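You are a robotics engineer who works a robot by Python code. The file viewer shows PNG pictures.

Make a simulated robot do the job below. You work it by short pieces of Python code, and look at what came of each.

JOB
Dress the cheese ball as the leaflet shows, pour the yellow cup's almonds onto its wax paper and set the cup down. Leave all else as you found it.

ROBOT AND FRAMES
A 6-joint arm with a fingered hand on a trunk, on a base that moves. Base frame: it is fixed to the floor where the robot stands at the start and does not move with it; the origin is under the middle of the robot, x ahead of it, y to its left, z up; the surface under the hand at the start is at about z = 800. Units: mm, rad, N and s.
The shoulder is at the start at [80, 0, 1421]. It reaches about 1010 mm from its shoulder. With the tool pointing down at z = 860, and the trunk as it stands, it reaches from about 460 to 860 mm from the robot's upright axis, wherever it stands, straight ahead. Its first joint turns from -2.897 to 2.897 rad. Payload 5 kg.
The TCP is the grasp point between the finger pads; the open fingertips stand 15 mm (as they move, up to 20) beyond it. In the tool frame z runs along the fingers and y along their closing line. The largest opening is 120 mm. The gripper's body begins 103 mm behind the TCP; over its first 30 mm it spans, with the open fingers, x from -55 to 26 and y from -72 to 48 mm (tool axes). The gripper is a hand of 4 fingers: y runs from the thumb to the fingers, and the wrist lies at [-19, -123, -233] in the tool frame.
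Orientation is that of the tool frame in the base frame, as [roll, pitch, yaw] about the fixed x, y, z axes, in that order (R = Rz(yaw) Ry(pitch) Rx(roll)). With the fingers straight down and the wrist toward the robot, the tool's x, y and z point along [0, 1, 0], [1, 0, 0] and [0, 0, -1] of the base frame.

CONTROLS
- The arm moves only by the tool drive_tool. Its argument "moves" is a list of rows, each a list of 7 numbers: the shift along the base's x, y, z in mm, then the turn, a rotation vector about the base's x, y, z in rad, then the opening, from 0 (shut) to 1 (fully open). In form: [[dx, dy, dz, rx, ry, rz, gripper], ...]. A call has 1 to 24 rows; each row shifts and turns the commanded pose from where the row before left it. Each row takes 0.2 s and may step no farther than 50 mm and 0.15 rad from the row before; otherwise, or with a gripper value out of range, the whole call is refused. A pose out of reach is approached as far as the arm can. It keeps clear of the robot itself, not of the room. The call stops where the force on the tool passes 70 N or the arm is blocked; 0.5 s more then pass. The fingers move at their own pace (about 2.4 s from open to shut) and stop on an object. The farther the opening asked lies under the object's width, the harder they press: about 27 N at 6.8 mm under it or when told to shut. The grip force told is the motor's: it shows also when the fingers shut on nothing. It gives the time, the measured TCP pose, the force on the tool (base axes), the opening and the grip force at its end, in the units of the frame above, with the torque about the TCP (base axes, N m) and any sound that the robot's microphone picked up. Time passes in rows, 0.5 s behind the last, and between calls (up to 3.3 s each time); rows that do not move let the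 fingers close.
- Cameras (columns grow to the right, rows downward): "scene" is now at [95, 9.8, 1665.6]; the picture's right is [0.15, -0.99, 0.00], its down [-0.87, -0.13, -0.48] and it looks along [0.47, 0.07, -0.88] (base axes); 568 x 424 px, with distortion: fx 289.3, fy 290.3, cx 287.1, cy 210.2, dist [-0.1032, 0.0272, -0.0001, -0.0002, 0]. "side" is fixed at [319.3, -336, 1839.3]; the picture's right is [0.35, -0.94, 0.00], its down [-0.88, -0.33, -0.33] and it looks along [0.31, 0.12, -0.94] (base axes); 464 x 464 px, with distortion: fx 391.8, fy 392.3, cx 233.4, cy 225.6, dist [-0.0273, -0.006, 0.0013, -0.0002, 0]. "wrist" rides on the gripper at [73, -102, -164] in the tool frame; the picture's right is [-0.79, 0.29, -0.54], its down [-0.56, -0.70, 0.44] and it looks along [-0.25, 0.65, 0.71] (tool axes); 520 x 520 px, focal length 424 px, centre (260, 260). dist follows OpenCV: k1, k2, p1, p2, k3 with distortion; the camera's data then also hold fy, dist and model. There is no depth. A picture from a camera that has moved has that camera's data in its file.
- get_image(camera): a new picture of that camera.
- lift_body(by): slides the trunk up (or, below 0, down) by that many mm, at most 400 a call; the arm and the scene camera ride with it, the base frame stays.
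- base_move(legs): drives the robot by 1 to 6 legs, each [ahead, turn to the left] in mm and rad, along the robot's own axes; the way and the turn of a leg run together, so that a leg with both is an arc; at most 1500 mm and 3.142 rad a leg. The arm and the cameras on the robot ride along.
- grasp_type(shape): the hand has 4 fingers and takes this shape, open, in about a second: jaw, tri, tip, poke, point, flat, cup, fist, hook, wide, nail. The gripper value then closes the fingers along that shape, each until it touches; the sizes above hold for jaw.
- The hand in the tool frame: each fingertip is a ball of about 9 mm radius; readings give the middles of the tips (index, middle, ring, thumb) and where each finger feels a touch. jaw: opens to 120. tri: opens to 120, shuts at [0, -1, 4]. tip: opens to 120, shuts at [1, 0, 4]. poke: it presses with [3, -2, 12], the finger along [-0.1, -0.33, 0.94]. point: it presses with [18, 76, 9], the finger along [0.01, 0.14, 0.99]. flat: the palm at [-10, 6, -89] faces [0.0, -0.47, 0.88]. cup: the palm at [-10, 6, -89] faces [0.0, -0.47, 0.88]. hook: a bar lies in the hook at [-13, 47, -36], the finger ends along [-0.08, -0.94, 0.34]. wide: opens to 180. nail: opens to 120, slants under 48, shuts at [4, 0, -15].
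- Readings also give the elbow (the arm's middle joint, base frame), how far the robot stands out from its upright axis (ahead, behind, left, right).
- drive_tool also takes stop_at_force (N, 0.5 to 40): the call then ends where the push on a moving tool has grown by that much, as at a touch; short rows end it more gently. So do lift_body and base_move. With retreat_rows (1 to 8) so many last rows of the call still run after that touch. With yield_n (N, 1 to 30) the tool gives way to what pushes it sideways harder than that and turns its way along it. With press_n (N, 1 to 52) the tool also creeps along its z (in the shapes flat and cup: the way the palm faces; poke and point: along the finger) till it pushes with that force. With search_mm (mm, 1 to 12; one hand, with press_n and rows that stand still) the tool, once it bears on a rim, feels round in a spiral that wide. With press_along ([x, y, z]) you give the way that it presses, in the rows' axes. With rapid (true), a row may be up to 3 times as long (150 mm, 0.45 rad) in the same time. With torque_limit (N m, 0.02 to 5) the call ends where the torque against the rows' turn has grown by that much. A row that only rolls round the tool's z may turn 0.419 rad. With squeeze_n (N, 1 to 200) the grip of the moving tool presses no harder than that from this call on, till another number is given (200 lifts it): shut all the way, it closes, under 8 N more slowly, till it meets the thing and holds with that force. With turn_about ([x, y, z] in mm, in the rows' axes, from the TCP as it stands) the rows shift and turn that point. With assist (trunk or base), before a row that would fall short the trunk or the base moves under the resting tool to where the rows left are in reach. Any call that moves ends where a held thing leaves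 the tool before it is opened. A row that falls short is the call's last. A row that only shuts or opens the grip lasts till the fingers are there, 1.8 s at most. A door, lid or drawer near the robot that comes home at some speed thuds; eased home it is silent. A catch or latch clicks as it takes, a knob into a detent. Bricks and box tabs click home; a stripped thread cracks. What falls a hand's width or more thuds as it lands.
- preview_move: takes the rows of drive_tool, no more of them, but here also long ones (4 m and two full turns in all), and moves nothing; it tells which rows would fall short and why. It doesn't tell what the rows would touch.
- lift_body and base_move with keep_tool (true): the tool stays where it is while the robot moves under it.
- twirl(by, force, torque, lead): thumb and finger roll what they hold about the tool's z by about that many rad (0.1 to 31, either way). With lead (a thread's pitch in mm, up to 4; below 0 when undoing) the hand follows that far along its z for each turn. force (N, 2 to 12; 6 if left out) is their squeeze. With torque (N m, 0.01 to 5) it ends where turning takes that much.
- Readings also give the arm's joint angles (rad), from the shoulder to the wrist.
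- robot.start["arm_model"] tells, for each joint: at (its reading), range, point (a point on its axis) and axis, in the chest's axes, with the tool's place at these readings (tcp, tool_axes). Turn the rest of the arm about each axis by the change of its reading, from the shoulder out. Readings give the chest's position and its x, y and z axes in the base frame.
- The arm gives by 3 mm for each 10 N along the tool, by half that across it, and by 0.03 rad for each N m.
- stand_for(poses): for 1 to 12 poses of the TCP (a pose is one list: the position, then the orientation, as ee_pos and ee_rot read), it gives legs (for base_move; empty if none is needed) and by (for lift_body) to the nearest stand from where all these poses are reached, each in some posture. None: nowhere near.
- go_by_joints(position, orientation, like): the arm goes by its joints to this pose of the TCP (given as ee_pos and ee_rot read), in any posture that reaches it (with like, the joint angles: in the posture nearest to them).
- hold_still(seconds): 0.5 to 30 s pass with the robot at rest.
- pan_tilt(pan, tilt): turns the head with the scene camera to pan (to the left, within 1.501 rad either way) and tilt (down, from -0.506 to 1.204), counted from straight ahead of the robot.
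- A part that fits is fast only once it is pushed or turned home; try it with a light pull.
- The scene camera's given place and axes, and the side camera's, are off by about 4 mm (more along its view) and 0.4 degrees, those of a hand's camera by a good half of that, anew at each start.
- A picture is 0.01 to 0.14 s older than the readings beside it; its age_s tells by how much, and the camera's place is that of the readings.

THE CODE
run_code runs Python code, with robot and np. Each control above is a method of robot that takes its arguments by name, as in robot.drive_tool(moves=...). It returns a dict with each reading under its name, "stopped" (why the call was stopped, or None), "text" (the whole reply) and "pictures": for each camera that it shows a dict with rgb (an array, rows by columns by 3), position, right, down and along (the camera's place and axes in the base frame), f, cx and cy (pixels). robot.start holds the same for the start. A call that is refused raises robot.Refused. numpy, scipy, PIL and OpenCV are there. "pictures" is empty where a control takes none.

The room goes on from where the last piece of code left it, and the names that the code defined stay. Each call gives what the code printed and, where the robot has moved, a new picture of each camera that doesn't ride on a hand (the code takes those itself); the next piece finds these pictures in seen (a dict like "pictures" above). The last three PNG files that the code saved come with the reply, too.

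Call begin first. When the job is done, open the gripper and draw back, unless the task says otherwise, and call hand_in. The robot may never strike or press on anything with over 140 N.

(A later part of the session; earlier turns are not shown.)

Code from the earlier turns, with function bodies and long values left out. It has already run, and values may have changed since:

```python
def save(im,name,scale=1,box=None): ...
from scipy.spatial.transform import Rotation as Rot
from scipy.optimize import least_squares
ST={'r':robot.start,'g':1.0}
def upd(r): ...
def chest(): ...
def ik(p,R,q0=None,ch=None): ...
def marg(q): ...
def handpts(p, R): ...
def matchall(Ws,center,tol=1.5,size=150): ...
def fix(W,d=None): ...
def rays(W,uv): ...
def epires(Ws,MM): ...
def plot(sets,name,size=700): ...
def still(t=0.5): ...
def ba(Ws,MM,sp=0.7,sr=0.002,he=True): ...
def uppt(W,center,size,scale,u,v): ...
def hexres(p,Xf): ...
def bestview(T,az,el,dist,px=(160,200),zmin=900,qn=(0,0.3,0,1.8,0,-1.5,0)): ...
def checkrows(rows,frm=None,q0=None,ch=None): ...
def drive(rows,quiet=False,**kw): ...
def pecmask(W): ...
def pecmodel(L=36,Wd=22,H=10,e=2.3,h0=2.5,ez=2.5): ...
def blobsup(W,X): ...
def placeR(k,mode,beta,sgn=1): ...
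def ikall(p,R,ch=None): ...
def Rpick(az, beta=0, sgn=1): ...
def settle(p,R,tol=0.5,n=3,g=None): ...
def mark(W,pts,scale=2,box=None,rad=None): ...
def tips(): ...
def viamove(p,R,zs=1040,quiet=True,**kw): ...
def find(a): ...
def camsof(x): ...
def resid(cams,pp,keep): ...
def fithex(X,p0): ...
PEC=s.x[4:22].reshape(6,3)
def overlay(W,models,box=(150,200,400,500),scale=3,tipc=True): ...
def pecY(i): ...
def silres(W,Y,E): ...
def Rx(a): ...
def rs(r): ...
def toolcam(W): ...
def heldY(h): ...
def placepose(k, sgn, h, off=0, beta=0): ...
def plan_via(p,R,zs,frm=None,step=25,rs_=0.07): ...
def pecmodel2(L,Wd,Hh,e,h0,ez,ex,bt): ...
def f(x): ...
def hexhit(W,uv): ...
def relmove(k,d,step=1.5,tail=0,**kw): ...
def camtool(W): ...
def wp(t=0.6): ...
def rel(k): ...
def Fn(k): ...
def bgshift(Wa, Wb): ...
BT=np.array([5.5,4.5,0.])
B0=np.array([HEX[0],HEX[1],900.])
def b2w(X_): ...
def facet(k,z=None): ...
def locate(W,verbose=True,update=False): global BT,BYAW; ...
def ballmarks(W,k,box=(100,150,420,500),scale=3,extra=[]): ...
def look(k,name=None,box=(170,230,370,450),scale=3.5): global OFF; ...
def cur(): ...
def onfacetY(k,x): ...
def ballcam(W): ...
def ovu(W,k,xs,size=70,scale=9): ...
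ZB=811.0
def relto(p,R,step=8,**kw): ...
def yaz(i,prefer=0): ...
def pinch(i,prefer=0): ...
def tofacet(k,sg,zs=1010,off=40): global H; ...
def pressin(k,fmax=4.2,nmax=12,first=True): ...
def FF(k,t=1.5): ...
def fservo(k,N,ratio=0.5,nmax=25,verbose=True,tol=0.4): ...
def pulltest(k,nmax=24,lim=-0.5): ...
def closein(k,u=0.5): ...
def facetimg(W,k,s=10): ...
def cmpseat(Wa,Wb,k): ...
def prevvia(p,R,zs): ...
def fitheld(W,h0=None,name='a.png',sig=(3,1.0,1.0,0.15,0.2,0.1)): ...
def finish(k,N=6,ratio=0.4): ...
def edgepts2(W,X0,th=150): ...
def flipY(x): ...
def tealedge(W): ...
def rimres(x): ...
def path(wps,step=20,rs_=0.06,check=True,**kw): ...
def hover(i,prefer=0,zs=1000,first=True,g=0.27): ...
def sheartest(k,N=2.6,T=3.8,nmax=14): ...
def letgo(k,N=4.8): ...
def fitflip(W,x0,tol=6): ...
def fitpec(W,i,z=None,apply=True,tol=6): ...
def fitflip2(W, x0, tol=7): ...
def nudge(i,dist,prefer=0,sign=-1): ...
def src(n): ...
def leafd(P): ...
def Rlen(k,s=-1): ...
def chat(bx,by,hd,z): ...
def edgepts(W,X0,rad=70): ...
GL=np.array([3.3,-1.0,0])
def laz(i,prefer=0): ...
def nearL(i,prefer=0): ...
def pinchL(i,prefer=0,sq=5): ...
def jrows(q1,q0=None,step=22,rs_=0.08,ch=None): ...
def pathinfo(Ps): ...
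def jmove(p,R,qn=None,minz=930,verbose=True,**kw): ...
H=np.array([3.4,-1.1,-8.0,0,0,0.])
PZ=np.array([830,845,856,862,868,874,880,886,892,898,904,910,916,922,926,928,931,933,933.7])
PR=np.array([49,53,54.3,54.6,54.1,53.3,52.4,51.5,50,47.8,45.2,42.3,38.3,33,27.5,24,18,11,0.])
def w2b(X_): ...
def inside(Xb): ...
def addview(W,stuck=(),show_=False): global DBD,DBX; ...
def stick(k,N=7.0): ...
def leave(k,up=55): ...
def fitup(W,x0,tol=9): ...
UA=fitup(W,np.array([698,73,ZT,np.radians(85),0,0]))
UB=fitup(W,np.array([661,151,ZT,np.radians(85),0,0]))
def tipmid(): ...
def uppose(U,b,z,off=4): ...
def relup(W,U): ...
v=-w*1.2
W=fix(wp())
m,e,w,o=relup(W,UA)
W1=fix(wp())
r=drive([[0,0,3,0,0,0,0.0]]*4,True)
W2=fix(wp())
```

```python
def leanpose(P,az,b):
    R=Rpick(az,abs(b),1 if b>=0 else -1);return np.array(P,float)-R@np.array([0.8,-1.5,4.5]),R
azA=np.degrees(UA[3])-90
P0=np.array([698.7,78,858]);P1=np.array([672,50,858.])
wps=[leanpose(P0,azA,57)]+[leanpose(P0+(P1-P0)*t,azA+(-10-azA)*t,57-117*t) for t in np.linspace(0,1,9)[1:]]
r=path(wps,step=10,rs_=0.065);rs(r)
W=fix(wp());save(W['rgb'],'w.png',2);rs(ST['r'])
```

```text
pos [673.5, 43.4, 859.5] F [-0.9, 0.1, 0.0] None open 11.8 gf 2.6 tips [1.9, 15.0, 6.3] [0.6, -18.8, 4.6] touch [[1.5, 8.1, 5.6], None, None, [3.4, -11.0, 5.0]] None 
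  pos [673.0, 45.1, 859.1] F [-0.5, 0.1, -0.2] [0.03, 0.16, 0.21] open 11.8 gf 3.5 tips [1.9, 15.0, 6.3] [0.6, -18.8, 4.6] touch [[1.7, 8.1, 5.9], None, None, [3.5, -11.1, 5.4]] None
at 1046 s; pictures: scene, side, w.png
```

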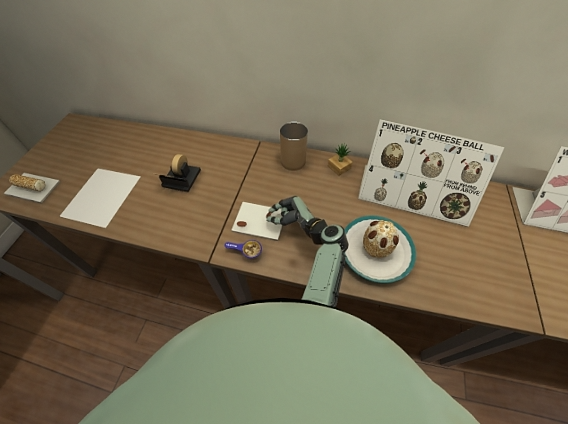

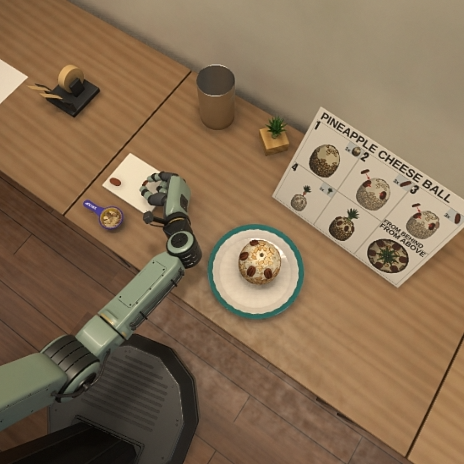

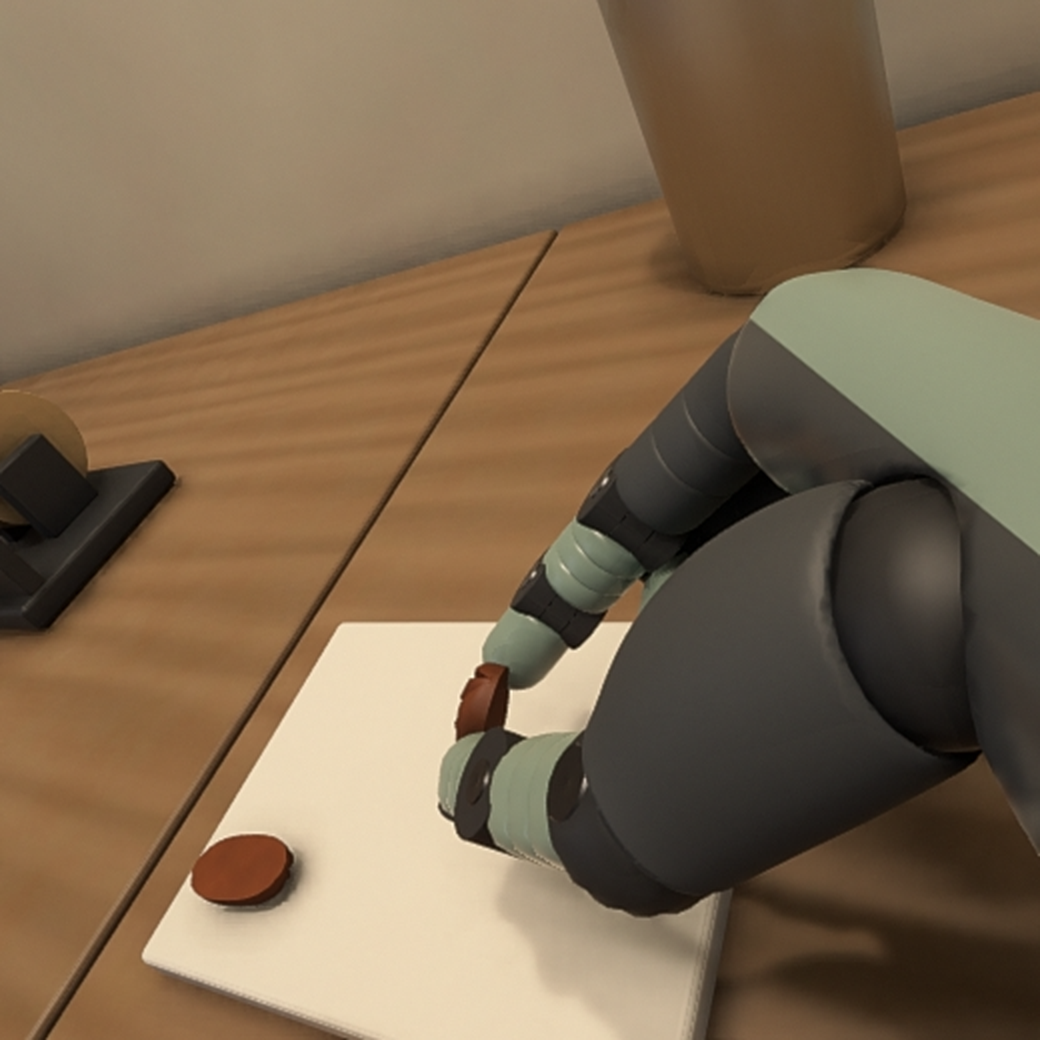

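```python
r=drive([[0,0,-4,0,0,0,0.0]]*5,True,stop_at_force=2);rs(r)
if not r['stopped']:
    r=drive([[0,0,-1,0,0,0,0.0]]*12,True,stop_at_force=1.3);rs(r)
W=fix(wp());save(W['rgb'],'w.png',3,(130,230,420,520));rs(ST['r']);print(W['tool'][0]+W['tool'][1]@tipmid())
```

```text
pos [672.4, 46.0, 839.4] F [1.0, -0.4, -0.2] None open 11.8 gf 3.0 tips [1.9, 15.0, 6.3] [0.6, -18.8, 4.6] touch [[1.9, 8.0, 5.4], None, None, [2.6, -10.9, 5.0]] None 
pos [672.2, 44.0, 832.4] rot [3.134, -1.05, 1.401] F [0.4, 0.6, 1.1] M [0.01, 0.03, -0.02] open 11.8 gf 2.7 q [0.311, 0.239, 0.0, 1.103, 1.232, -0.955, -0.332] stop stopped in row 10: the force on the tool changed by as much as was asked; the commanded pose now lies on the row's line, as far along as the tool got
    {'touch': [[2.2, 7.9, 6.5], None, None, [3.3, -10.8, 5.3]], "joints allow a turn about the tool's z of": [2.269, -0.524], 'stopped in row 10': "the force on the tool changed by as much as was asked; the commanded pose now lies on the row's line, as far along as the tool got"}
  pos [672.2, 44.0, 832.4] F [0.4, 0.6, 1.1] None open 11.8 gf 2.7 tips [1.9, 15.0, 6.3] [0.6, -18.8, 4.6] touch [[2.2, 7.9, 6.5], None, None, [3.3, -10.8, 5.3]] None stopped in row 10: the force on the tool
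  pos [672.3, 45.6, 832.5] F [0.5, 0.1, 1.2] [-0.18, -0.16, 0.91] open 11.8 gf 3.6 tips [1.9, 15.0, 6.3] [0.6, -18.8, 4.6] touch [[1.6, 8.2, 5.7], None, None, [3.1, -10.7, 5.3]] None 
[672.36  50.6  831.26]
at 1051 s; pictures: scene, side, w.png
```

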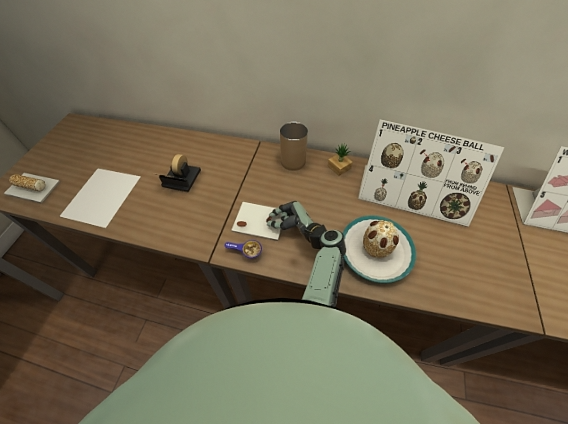

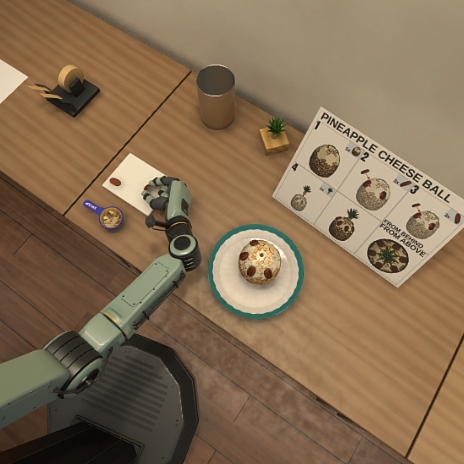

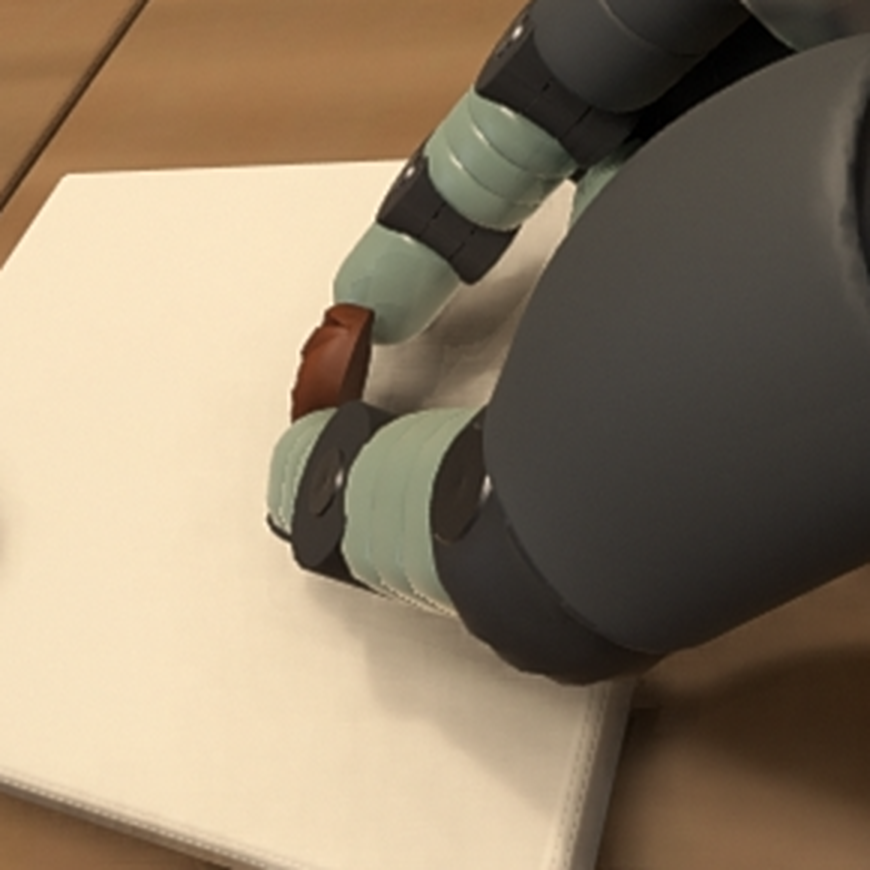

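```python
r=drive([[0,0,0,0,0,0,0.3]],True);rs(r)
W=fix(wp());save(W['rgb'],'w.png',3,(130,230,420,520))
r=drive([[0,0,8,0,0,0,0.3]]*5,True);rs(r)
W=fix(wp());save(W['rgb'],'b.png',2)
```

```text
pos [672.3, 45.7, 832.2] F [0.1, 0.8, -0.2] [0.13, -0.39, 0.39] open 36.0 gf 0.0 tips [0.5, 27.5, 5.5] [0.2, -29.3, 3.1] touch None None 
  pos [672.5, 46.1, 872.3] F [0.5, -0.2, 1.0] None open 36.0 gf 0.0 tips [0.5, 27.5, 5.5] [-0.4, -28.6, 4.4] touch None None
at 1055 s; pictures: scene, side, w.png, b.png
```

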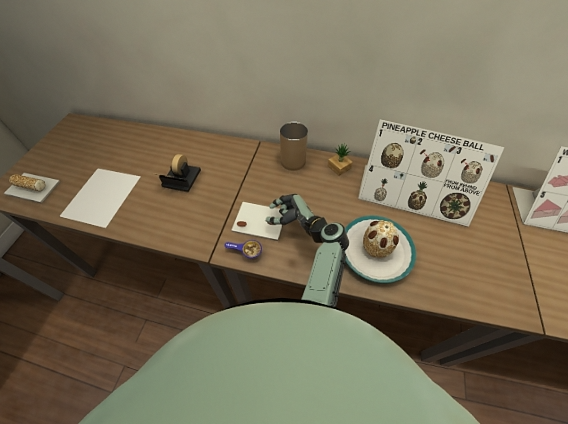

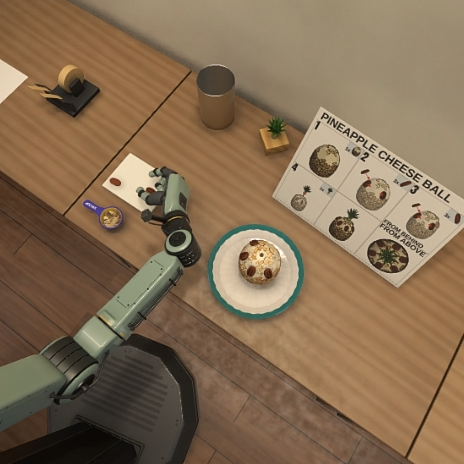

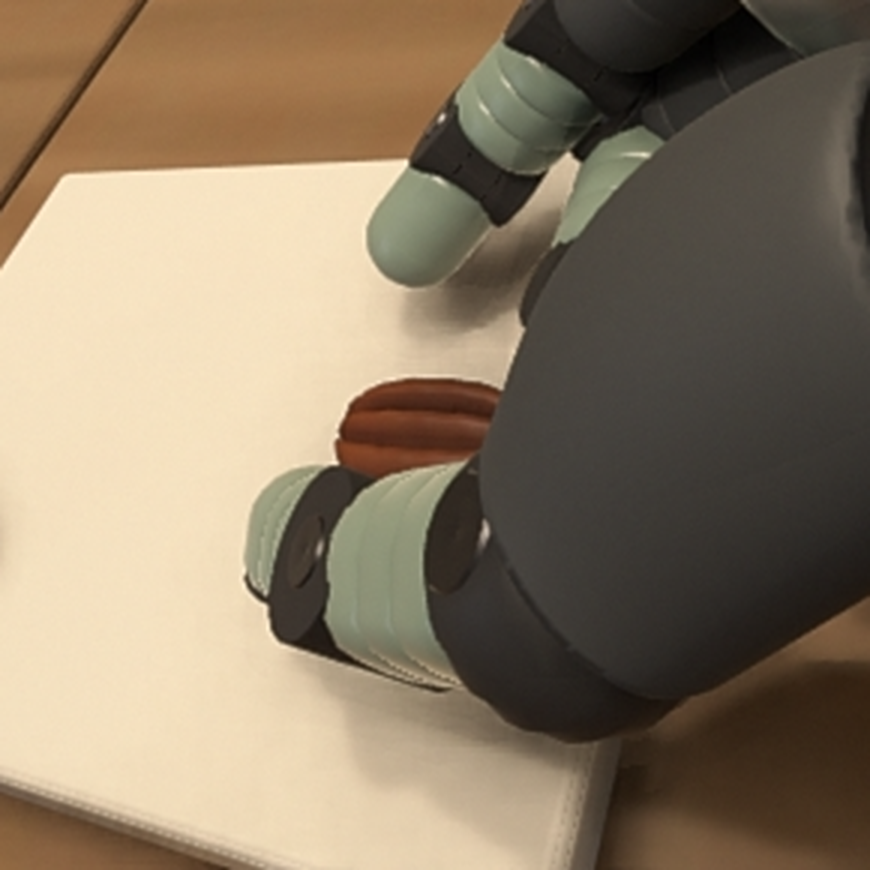

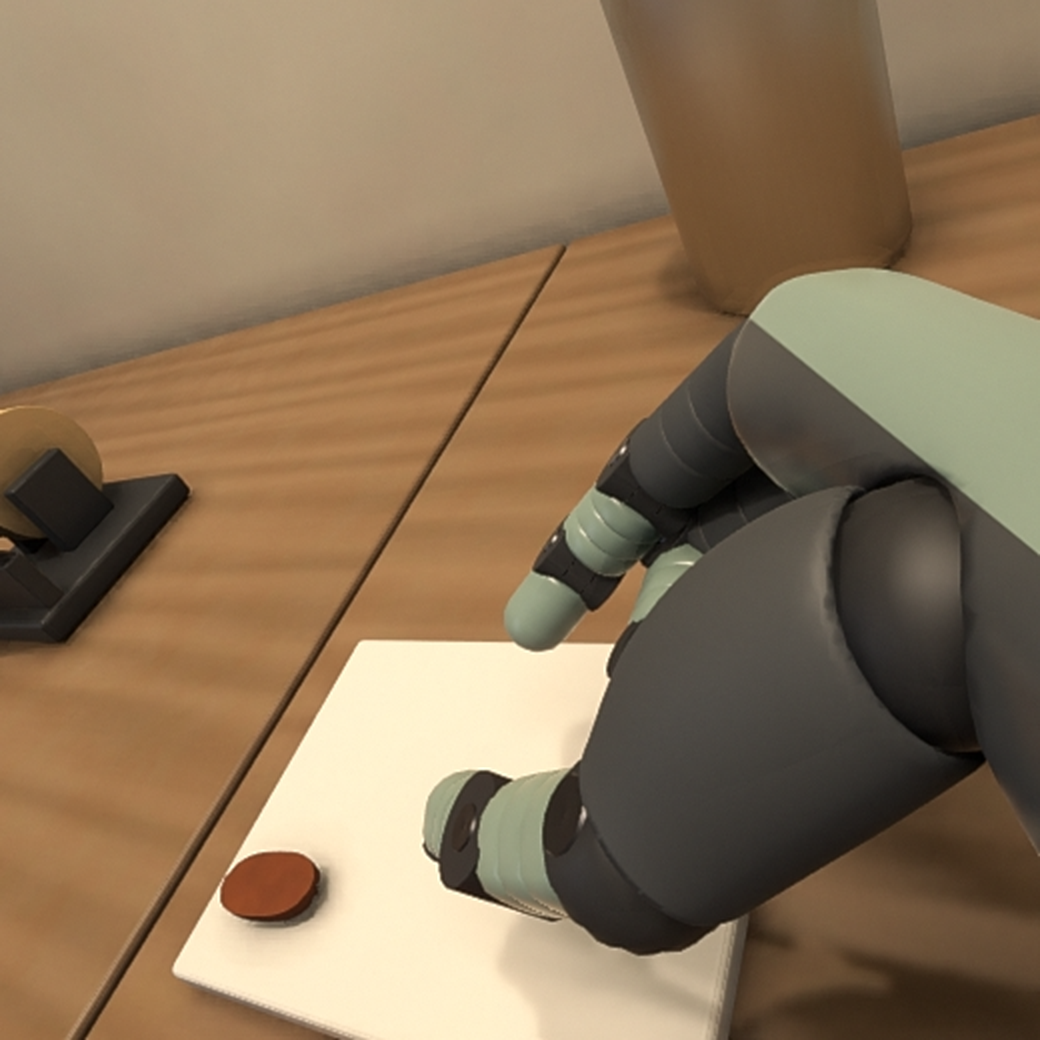

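```python
for base in [(130,-26,-0.2),(150,-30,-0.2),(150,-70,-0.3)]:
  print(base,'edge',round(460-(base[0]*0.98-base[1]*0.198)))
  for z in (1560,1530,1500,1460):
    ch=chat(*base,z);o={}
    for k in (3,2):
        ms=[]
        for off,up_ in ((0,0),(25,0),(25,45)):
            p,R=placepose(k,-1,H,off);q,e=ik(p+[0,0,up_],R,[0.4,0.6,0,0.8,0,-1.7,0],ch);ms.append(round(marg(q),2) if e<0.5 else -1)
        o[k]=(ms,round(q[3],2))
    for az in (80,-100):
        qs=[q for q in ikall(np.array([671,44,806.]),Rpick(az),ch) if q[5]<0];o[az]=[(round(marg(q),2),round(q[3],2)) for q in qs]
    q,e=ik(*uppose(UB,57,821),[-0.5,0.6,0,0.6,-1.1,-1.2,0.6],ch);o['B']=(round(e),round(marg(q),2))
    print('  ',z,o)
```

```text
(130, -26, -0.2) edge 327
   1560 {3: ([-1, -1, 0.29], np.float64(0.32)), 2: ([0.35, 0.38, 0.18], np.float64(0.83)), 80: [(0.74, np.float64(0.98))], -100: [(0.45, np.float64(0.69))], 'B': (28, 0.17)}
   1530 {3: ([0.39, -1, 0.2], np.float64(0.62)), 2: ([0.22, 0.24, 0.08], np.float64(0.95)), 80: [(0.65, np.float64(1.12))], -100: [(0.33, np.float64(0.89))], 'B': (14, 0.17)}
   1500 {3: ([0.22, 0.28, 0.09], np.float64(0.77)), 2: ([0.12, 0.13, -1], np.float64(1.03)), 80: [(0.57, np.float64(1.25))], -100: [(0.23, np.float64(1.04))], 'B': (1, 0.17)}
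   1460 {3: ([0.07, 0.1, -1], np.float64(0.82)), 2: ([-1, 0.0, -1], np.float64(0.94)), 80: [(0.47, np.float64(1.39))], -100: [(0.12, np.float64(1.2))], 'B': (0, 0.4)}
(150, -30, -0.2) edge 307
   1560 {3: ([0.36, -1, 0.24], np.float64(0.64)), 2: ([0.29, 0.3, 0.13], np.float64(0.94)), 80: [(0.72, np.float64(1.07))], -100: [(0.4, np.float64(0.81))], 'B': (23, 0.17)}
   1530 {3: ([0.27, 0.32, 0.12], np.float64(0.8)), 2: ([0.17, 0.18, 0.03], np.float64(1.05)), 80: [(0.64, np.float64(1.2))], -100: [(0.29, np.float64(0.98))], 'B': (10, 0.17)}
   1500 {3: ([0.15, 0.18, 0.02], np.float64(0.92)), 2: ([0.08, 0.08, -1], np.float64(1.07)), 80: [(0.56, np.float64(1.32))], -100: [(0.2, np.float64(1.12))], 'B': (0, 0.43)}
   1460 {3: ([0.02, 0.03, -1], np.float64(0.81)), 2: ([-1, -1, -1], np.float64(0.98)), 80: [(0.46, np.float64(1.46))], -100: [(0.09, np.float64(1.27))], 'B': (0, 0.36)}
(150, -70, -0.3) edge 299
   1560 {3: ([0.3, 0.34, 0.14], np.float64(0.84)), 2: ([0.21, 0.21, 0.06], np.float64(1.14)), 80: [(0.78, np.float64(1.06))], -100: [(0.43, np.float64(0.63))], 'B': (39, 0.17)}
   1530 {3: ([0.18, 0.2, 0.04], np.float64(0.96)), 2: ([0.11, 0.11, -1], np.float64(1.21)), 80: [(0.7, np.float64(1.2))], -100: [(0.3, np.float64(0.84))], 'B': (26, 0.17)}
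   1500 {3: ([0.07, 0.09, -1], np.float64(0.97)), 2: ([0.02, 0.01, -1], np.float64(1.26)), 80: [(0.62, np.float64(1.32))], -100: [(0.19, np.float64(1.0))], 'B': (13, 0.17)}
   1460 {3: ([-1, -1, -1], np.float64(0.77)), 2: ([-1, -1, -1], np.float64(1.4)), 80: [(0.53, np.float64(1.45))], -100: [(0.08, np.float64(1.16))], 'B': (0, 0.4)}
at 1055 s; pictures: none, as the robot has not moved
```

```python
p,R=cur()
r=path([(p+[0,0,60],R),([590,90,980.],Rpick(10))],step=20,rs_=0.08);rs(r)
r=upd(robot.grasp_type(shape='nail'));ST['g']=1.0
r=drive([[0,0,0,0,0,0,0.36]],True)
r=upd(robot.lift_body(by=85));print(chest()[0],r['ee_pos'])
r=upd(robot.base_move(legs=[[0,-0.19],[143,0]]));print(r['text'])
```

```text
pos [589.0, 89.2, 981.0] F [-0.6, 0.2, -0.1] None open 35.9 gf 0.0 tips [0.5, 27.5, 5.5] [-0.4, -28.6, 4.4] touch None None 
[   0.7   -0.1 1514.3] [590.2, 88.3, 1063.5]
clock: 1066.0
ee_pos: [734.8, -55.9, 1065.1]
ee_rot: [3.14, -0.001, 1.549]
ft_force: [-0.4, 0.1, -0.4]
moment: [-0.02, -0.07, -0.02]
opening: 43.2
grip_force: 0.1
shape: nail
fingertips: [[3.1, 30.9, -14.9], [-12.1, -4.0, -55.3], [-33.2, -8.8, -65.9], [2.1, -31.8, -14.8]]
joint angles: [-0.129, 0.159, 0.0, 2.075, 0.03, -1.588, -0.037]
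elbow: [323.5, -53.9, 1119.8]
trunk travel left (down, up): [-794.0, 46.0]
robot x, y, heading: [141.4, -29.0, -0.198]
stands out: [663.0, 296.0, 338.0, 338.0]
chest position: [137.6, -27.7, 1515.2]
chest axes: [[0.9801, -0.1985, 0.0023], [0.1985, 0.9801, -0.0001], [-0.0022, 0.0006, 1.0]]
head pan, tilt: [0.0, 0.948]
at 1066 s; pictures: scene, side
```

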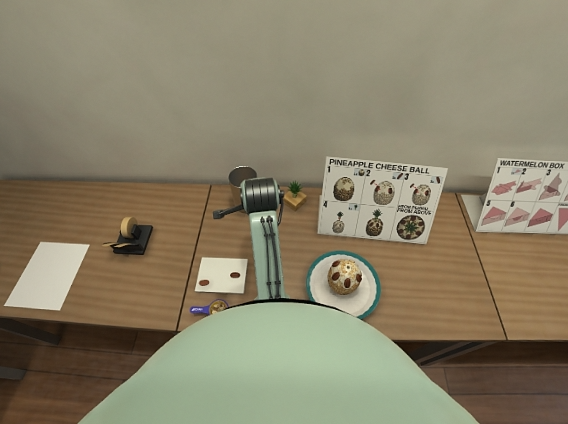

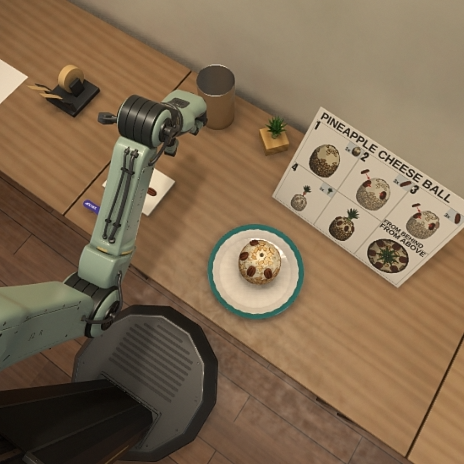

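```python
PEC[1]=[671,44,80]
a,b,t=PEC[1];R=Rpick(laz(1,60))
r=jmove(np.array([a,b,940.])-R@GL,R,minz=900);rs(r)
r=path([(np.array([a,b,ZB+34])-R@GL,R)],step=20);rs(r)
W=fix(wp());save(overlay(W,[pecY(1)],(100,180,420,520),2.5,False),'a.png')
fitpec(W,1,tol=10);save(overlay(W,[pecY(1)],(100,180,420,520),2.5,False),'b.png');rs(ST['r'])
```

```text
q [-0.12  0.2   0.    1.63  0.65 -1.72 -1.34]
n 21 min z 940.0 leaf 280.0 tcp [[734.0, -55.0, 1067.0], [725.0, -40.0, 1041.0], [715.0, -25.0, 1017.0], [706.0, -11.0, 996.0], [697.0, 4.0, 978.0], [688.0, 18.0, 962.0], [680.0, 34.0, 948.0]]
  pos [678.2, 44.5, 937.7] F [0.1, -0.1, -0.3] None open 43.2 gf 0.0 tips [3.1, 30.9, -14.9] [2.1, -31.8, -14.8] touch None None 
  pos [674.4, 45.4, 843.7] F [0.0, -0.2, -0.3] None open 43.2 gf 0.1 tips [3.1, 30.9, -14.9] [2.1, -31.8, -14.8] touch None None 
pec 1 [670.07  46.91  80.64] d [-0.93  2.91  0.64] n 92 res 0.21 0.65
  pos [673.3, 44.2, 844.5] F [-0.2, 0.2, -0.2] [-0.19, -0.08, -0.57] open 43.2 gf 0.0 tips [3.1, 30.9, -14.9] [2.1, -31.8, -14.8] touch None None
at 1072 s; pictures: scene, side, a.png, b.png
```

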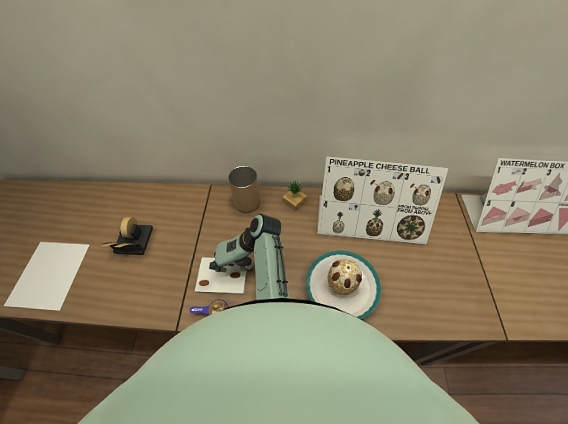

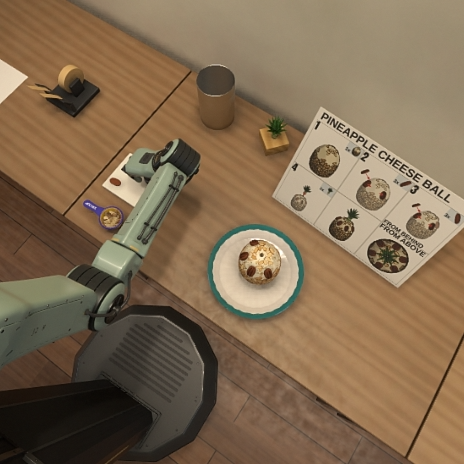

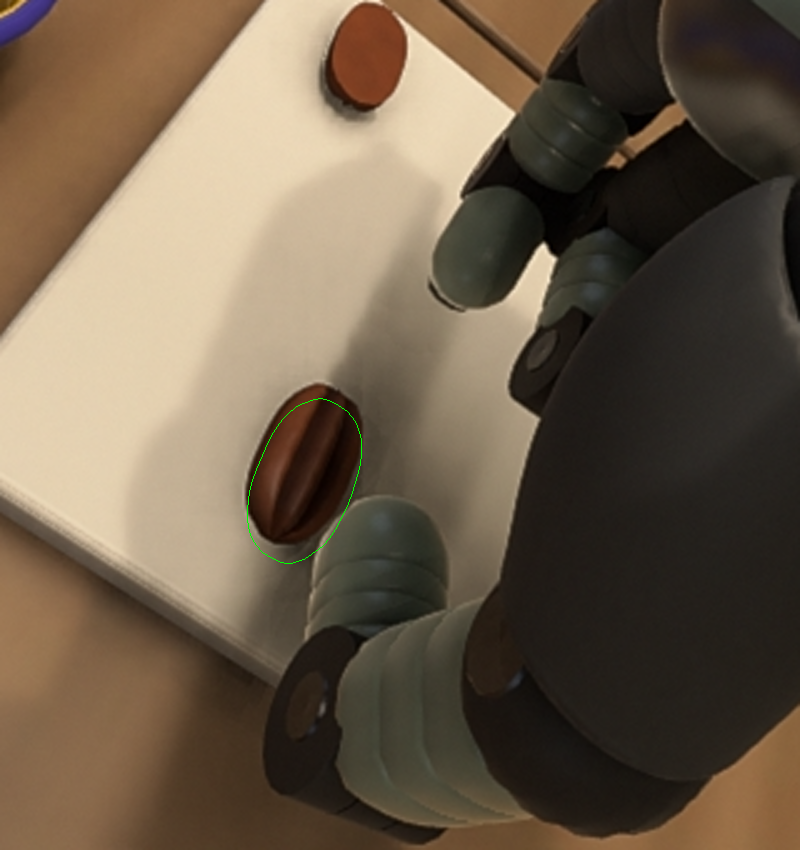

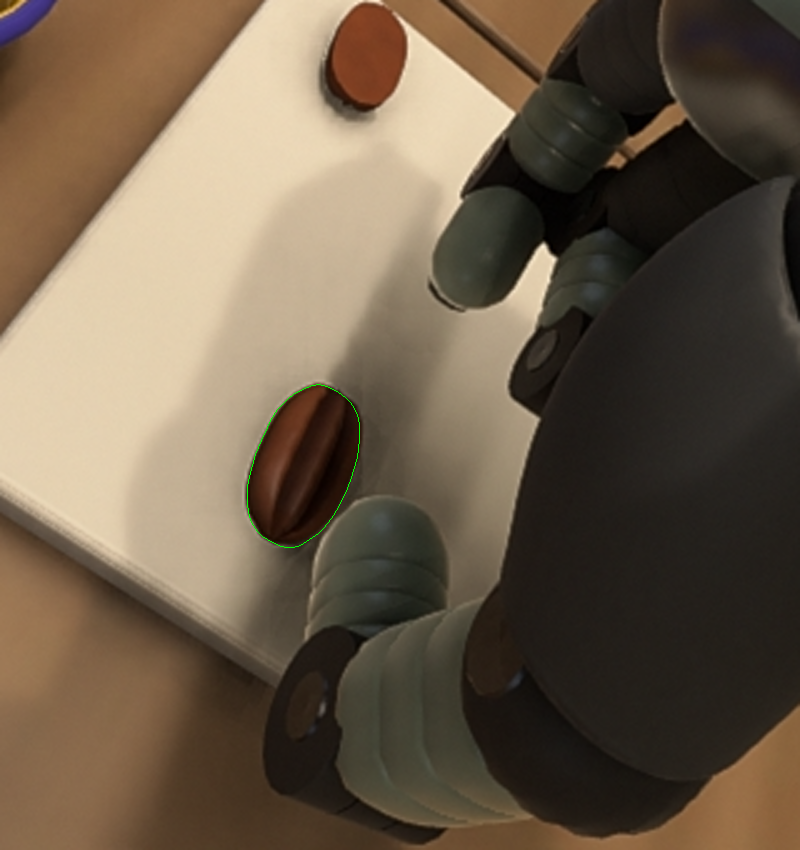

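```python
nearL(1,60);pinchL(1,60)
W=ST['W'];h=fitheld(fix(W),np.array([3.8,-1,-8,0,0,0.]),name='c.png',sig=(2,1,1,0.08,0.2,0.15))
```

```text
pec 1 [670.66  45.89  78.79] d [ 0.58 -1.02 -1.84] n 84 res 0.03 0.3
pecan in tool [ 2.56 -1.4   8.65] tips [3.1, 30.9, -14.9] [2.1, -31.8, -14.8]
  pos [673.4, 45.4, 805.9] F [-1.4, 0.6, 4.1] [0.08, -0.04, 1.32] open 42.7 gf 0.0 tips [2.9, 29.8, -14.3] [2.1, -31.8, -14.8] touch [[6.9, 26.4, -5.7], None, None, None] None 
  pos [672.7, 44.3, 807.6] F [-1.6, 0.6, 3.7] [-0.33, -0.61, 2.41] open 28.8 gf 4.8 tips [4.2, 23.2, -15.4] [3.2, -25.8, -16.2] touch [[3.7, 17.0, -9.0], None, None, [2.6, -17.8, -8.8]] None 
  pos [673.5, 44.6, 821.8] F [-0.1, 0.0, -0.1] None open 28.3 gf 4.8 tips [4.2, 23.2, -15.4] [3.2, -25.8, -16.2] touch [[2.2, 16.7, -7.8], None, None, [1.9, -17.1, -7.2]] None 
  pos [673.4, 44.7, 821.6] F [0.4, 0.0, -0.5] [0.04, -0.08, 0.11] open 28.3 gf 5.4 tips [4.2, 23.2, -15.4] [3.2, -25.8, -16.2] touch [[1.9, 17.5, -8.2], None, None, [2.4, -18.7, -6.8]] None 
held [ 3.94 -1.26 -7.77] [ 0.78 -0.09  0.26] n 44 sd 0.12
at 1081 s; pictures: scene, side, a.png, b.png, c.png
```

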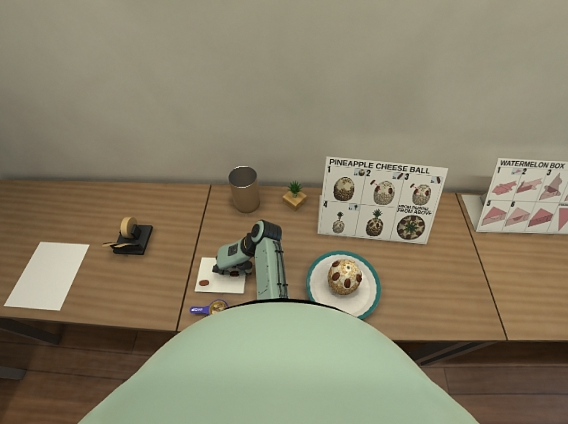

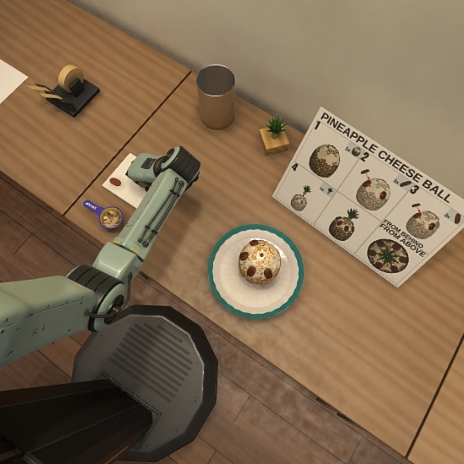

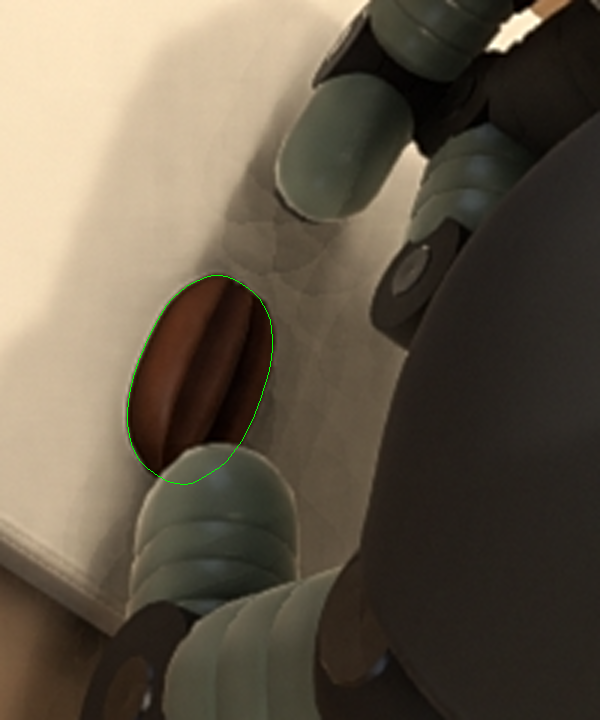

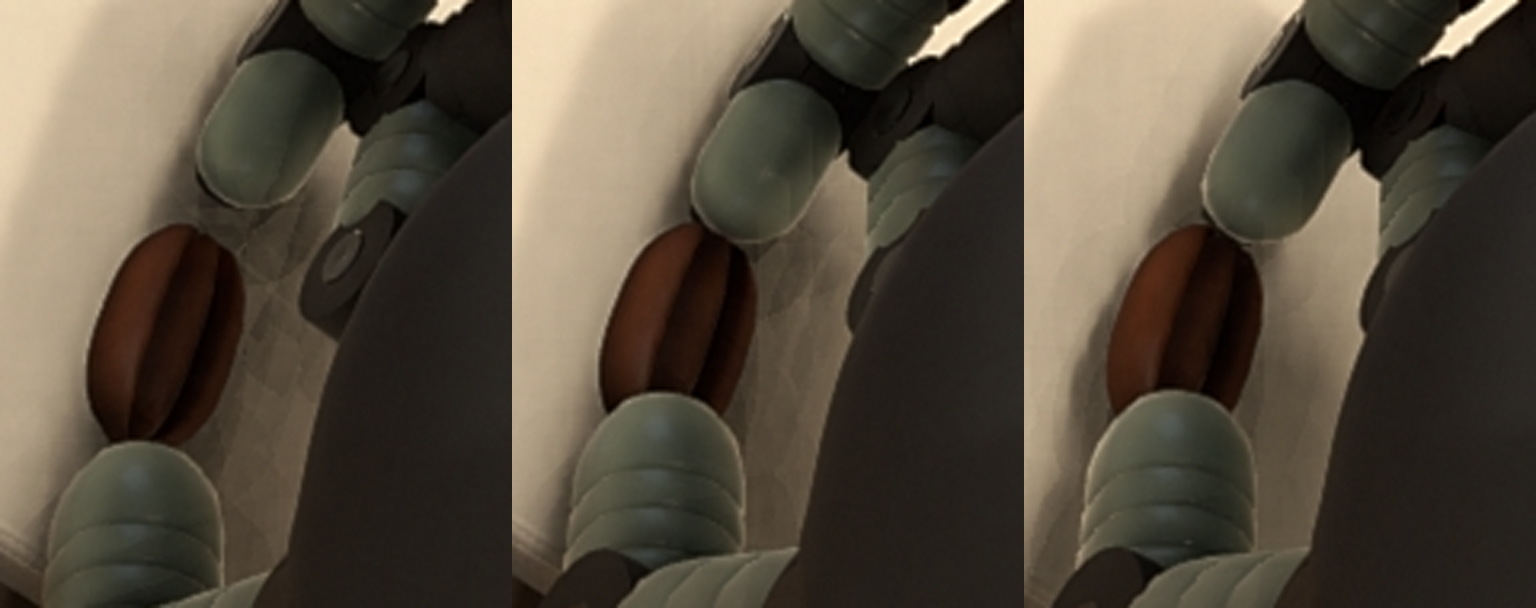

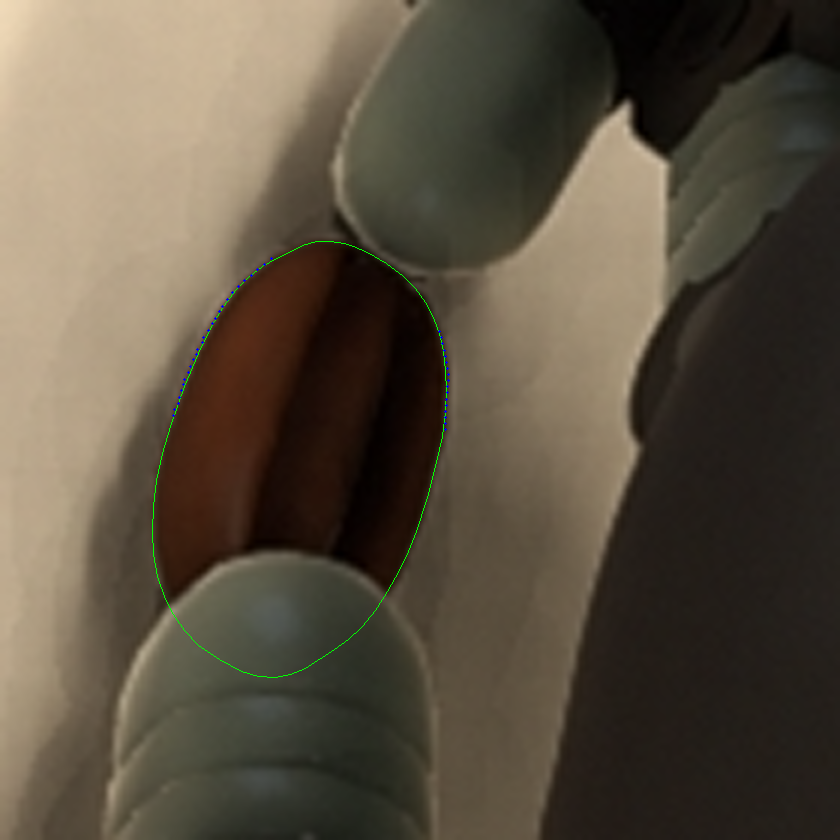

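```python
H=np.array([3.9,-1.2,-7.8,0,0,0.])
HL=np.array([[4,30,-8],[4,-30,-8],[4,-65,-15],[0,60,-20],[0,77,-45],[-21,55,-29],[-45,55,-40],[-55,48,-103],[26,48,-103],[-55,48,-133],[26,48,-133],[-55,-72,-103],[26,-72,-103],[-60,-80,-155],[29,-80,-155],[-60,20,-160],[29,20,-160],[-19,-123,-233],[-19,-80,-260],[73,-102,-164],[95,-102,-164]],float)
def handpts(p,R): return p+HL@R.T
def balld(P):
    P=np.atleast_2d(P);c=B0+BT;r_=np.linalg.norm(P[:,:2]-c[:2],axis=1)
    zz=np.linspace(830,933.7,40);rr=np.interp(zz,PZ,PR)
    return np.sqrt((r_[:,None]-rr)**2+(P[:,2:3]-zz)**2).min(1)
def pathinfo(Ps):
    HP=np.vstack([handpts(*P) for P in Ps])
    print('n',len(Ps),'min z',HP[:,2].min().round(),'leaf',leafd(HP).min().round(),'ball',balld(HP).min().round(),'tcp',[np.round(P[0]).tolist() for P in Ps[::max(1,len(Ps)//6)]])
r=path([([660,20,985.],None)],step=20);rs(r)
p,R=placepose(3,-1,H,28)
for d in ([0,0,0],[0,0,45],[0,60,50],[0,120,40]):
    q,e=ik(p+d,R,[0.4,0.6,0,0.8,0,-1.7,0]);print(d,q,round(e,1),round(marg(q),2),leafd(handpts(p+d,R)).min().round(),balld(handpts(p+d,R)).min().round())
q,e=ik(p+[0,0,45],R,[0.4,0.6,0,0.8,0,-1.7,0]);rows,Ps=jrows(q);pathinfo(Ps)
```

```text
pos [659.2, 19.6, 985.4] F [-0.5, -0.1, 0.0] None open 28.1 gf 5.0 tips [4.2, 23.2, -15.4] [3.2, -25.8, -16.2] touch [[2.6, 17.5, -7.0], None, None, [1.9, -17.6, -7.3]] None 
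[0, 0, 0] [ 0.37  0.8   0.    0.52 -0.11 -1.71 -0.28] 0.0 0.3 50.0 31.0
[0, 0, 45] [ 0.37  0.74  0.    0.78 -0.12 -1.91 -0.3 ] 0.0 0.1 72.0 49.0
[0, 60, 50] [ 0.29  0.63  0.    0.98 -0.09 -2.01 -0.23] 5.0 0.0 93.0 56.0
[0, 120, 40] [ 0.2   0.57  0.    1.04 -0.05 -2.01 -0.13] 15.4 0.0 105.0 69.0
n 27 min z 913.0 leaf 61.0 ball 49.0 tcp [[659.0, 20.0, 986.0], [677.0, -37.0, 965.0], [686.0, -94.0, 950.0], [686.0, -151.0, 942.0], [678.0, -207.0, 940.0], [663.0, -260.0, 945.0], [641.0, -310.0, 954.0]]
at 1083 s; pictures: scene, side
```

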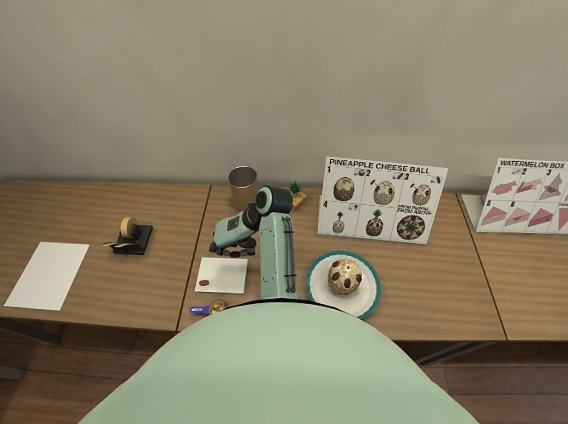

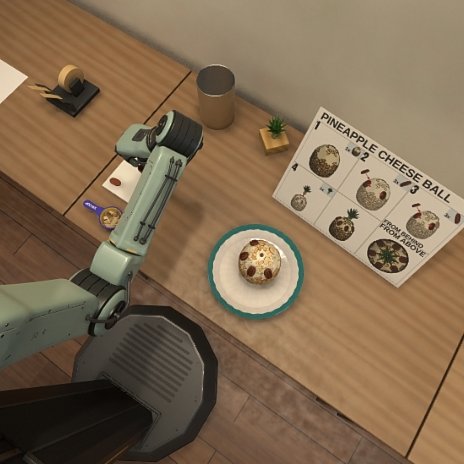

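```python
r=jmove(p+[0,0,45],R,qn=[0.4,0.6,0,0.8,0,-1.7,0],minz=900,stop_at_force=4);rs(r)
if not r['stopped']:
    r=path([(p,R)],step=10,stop_at_force=3);rs(r)
    W,im=look(3,'b.png',(60,170,420,520),2.5)
    h=fitheld(W,H,sig=(2,1,1,0.08,0.2,0.15))
```

```text
q [ 0.37  0.74  0.    0.78 -0.12 -1.91 -0.3 ]
n 27 min z 913.0 leaf 61.0 ball 49.0 tcp [[659.0, 20.0, 986.0], [677.0, -37.0, 965.0], [686.0, -94.0, 950.0], [686.0, -151.0, 942.0], [678.0, -207.0, 940.0], [663.0, -260.0, 945.0], [641.0, -310.0, 954.0]]
  pos [628.3, -334.1, 959.9] F [0.2, 0.0, 0.9] None open 27.6 gf 5.1 tips [4.1, 22.0, -14.7] [2.6, -25.2, -15.8] touch [[2.4, 16.9, -6.6], None, None, [1.9, -18.3, -7.4]] None 
  pos [625.7, -334.2, 915.1] F [0.1, 0.2, 0.7] None open 27.6 gf 5.6 tips [4.1, 22.0, -14.7] [2.6, -25.2, -15.8] touch [[2.0, 15.9, -6.9], None, None, [2.3, -19.1, -7.6]] None 
locate 80 ball [16.52 -5.49  0.6 ] yaw -2.44 res 0.54
rel [ 0.39  0.64 25.14] F(rt,up,n) [-0.17 -0.29 -0.05] open 27.6 touch [[2.7, 16.4, -6.9], None, None, [2.1, -19.5, -6.9]]
held [ 4.04 -1.69 -7.55] [ 1.2  -3.1  -0.63] n 72 sd 0.33
at 1102 s; pictures: scene, side, b.png, a.png
```

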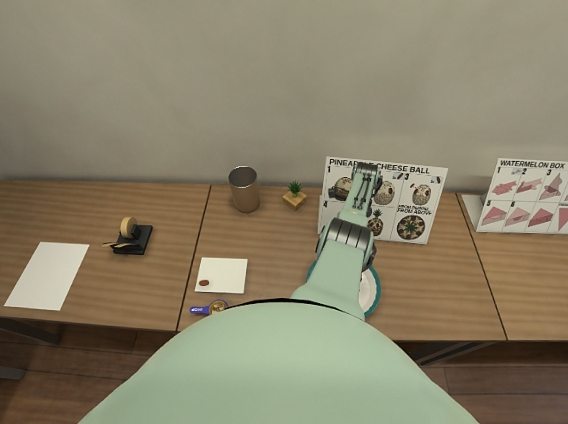

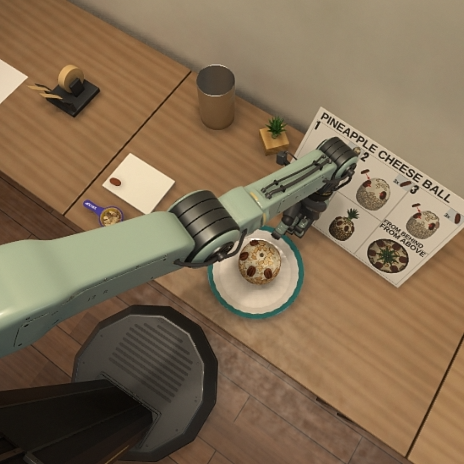

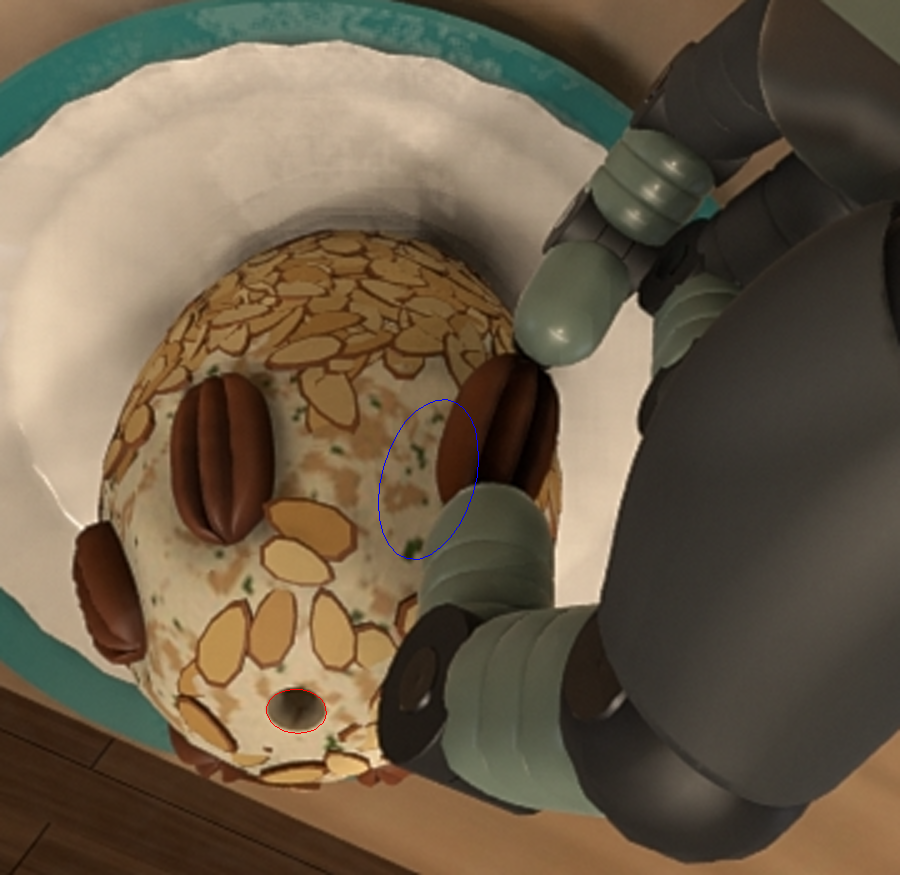

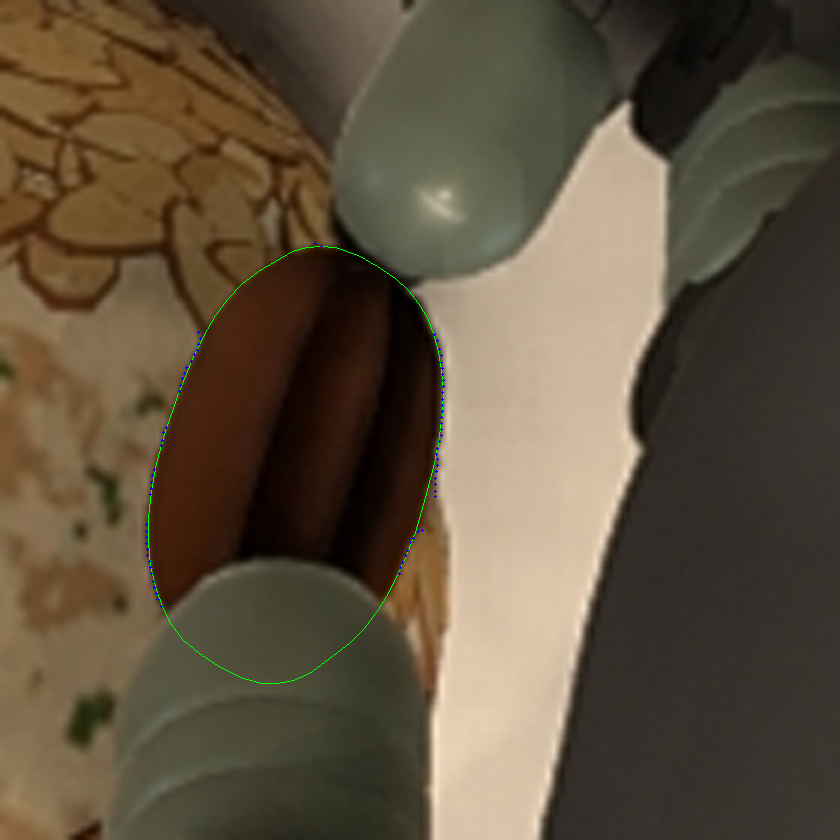

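```python
addview(W)
H=np.array([4.1,-1.6,-7.6,0,0,0.])
p,R=placepose(3,-1,np.r_[H[:3],np.radians(1.2),np.radians(-1.5),np.radians(-0.5)],25)
p0,R0=ST['W']['tool'];print('rot err',np.degrees(Rot.from_matrix(R0.T@R).as_rotvec()))
relto(p0,R)
W,im=look(3)
im=closein(3,u=0.0);save(im,'a.png')
```

```text
added 727
rot err [-1.19  1.28  0.29]
locate 464 ball [16.2  -3.4  -0.03] yaw -2.58 res 0.15
rel [ 0.23  1.29 25.75] F(rt,up,n) [-0.44 -0.04 -0.03] open 27.6 touch [[2.1, 16.1, -7.5], None, None, [1.7, -19.0, -6.5]]
locate 317 ball [15.66 -3.83 -0.12] yaw -2.7 res 0.17
rel [ 0.32  0.05 10.84] F(rt,up,n) [-0.08  0.08  0.02] open 27.6 touch [[1.1, 16.0, -7.3], None, None, [1.8, -18.4, -6.9]]
locate 286 ball [16.79 -4.6  -1.27] yaw -2.52 res 0.17
rel [ 0.3  -0.55  2.75] F(rt,up,n) [ 0.09  0.16 -0.16] open 27.6 touch [[2.4, 15.4, -7.4], None, None, [1.6, -18.4, -7.5]]
locate 279 ball [14.82 -4.25  0.46] yaw -2.51 res 0.2
rel [ 1.15 -0.22  1.85] F(rt,up,n) [-0.04  0.34 -0.14] open 27.6 touch [[2.0, 16.4, -7.0], None, None, [1.7, -18.7, -6.4]]
at 1108 s; pictures: scene, side, a.png
```

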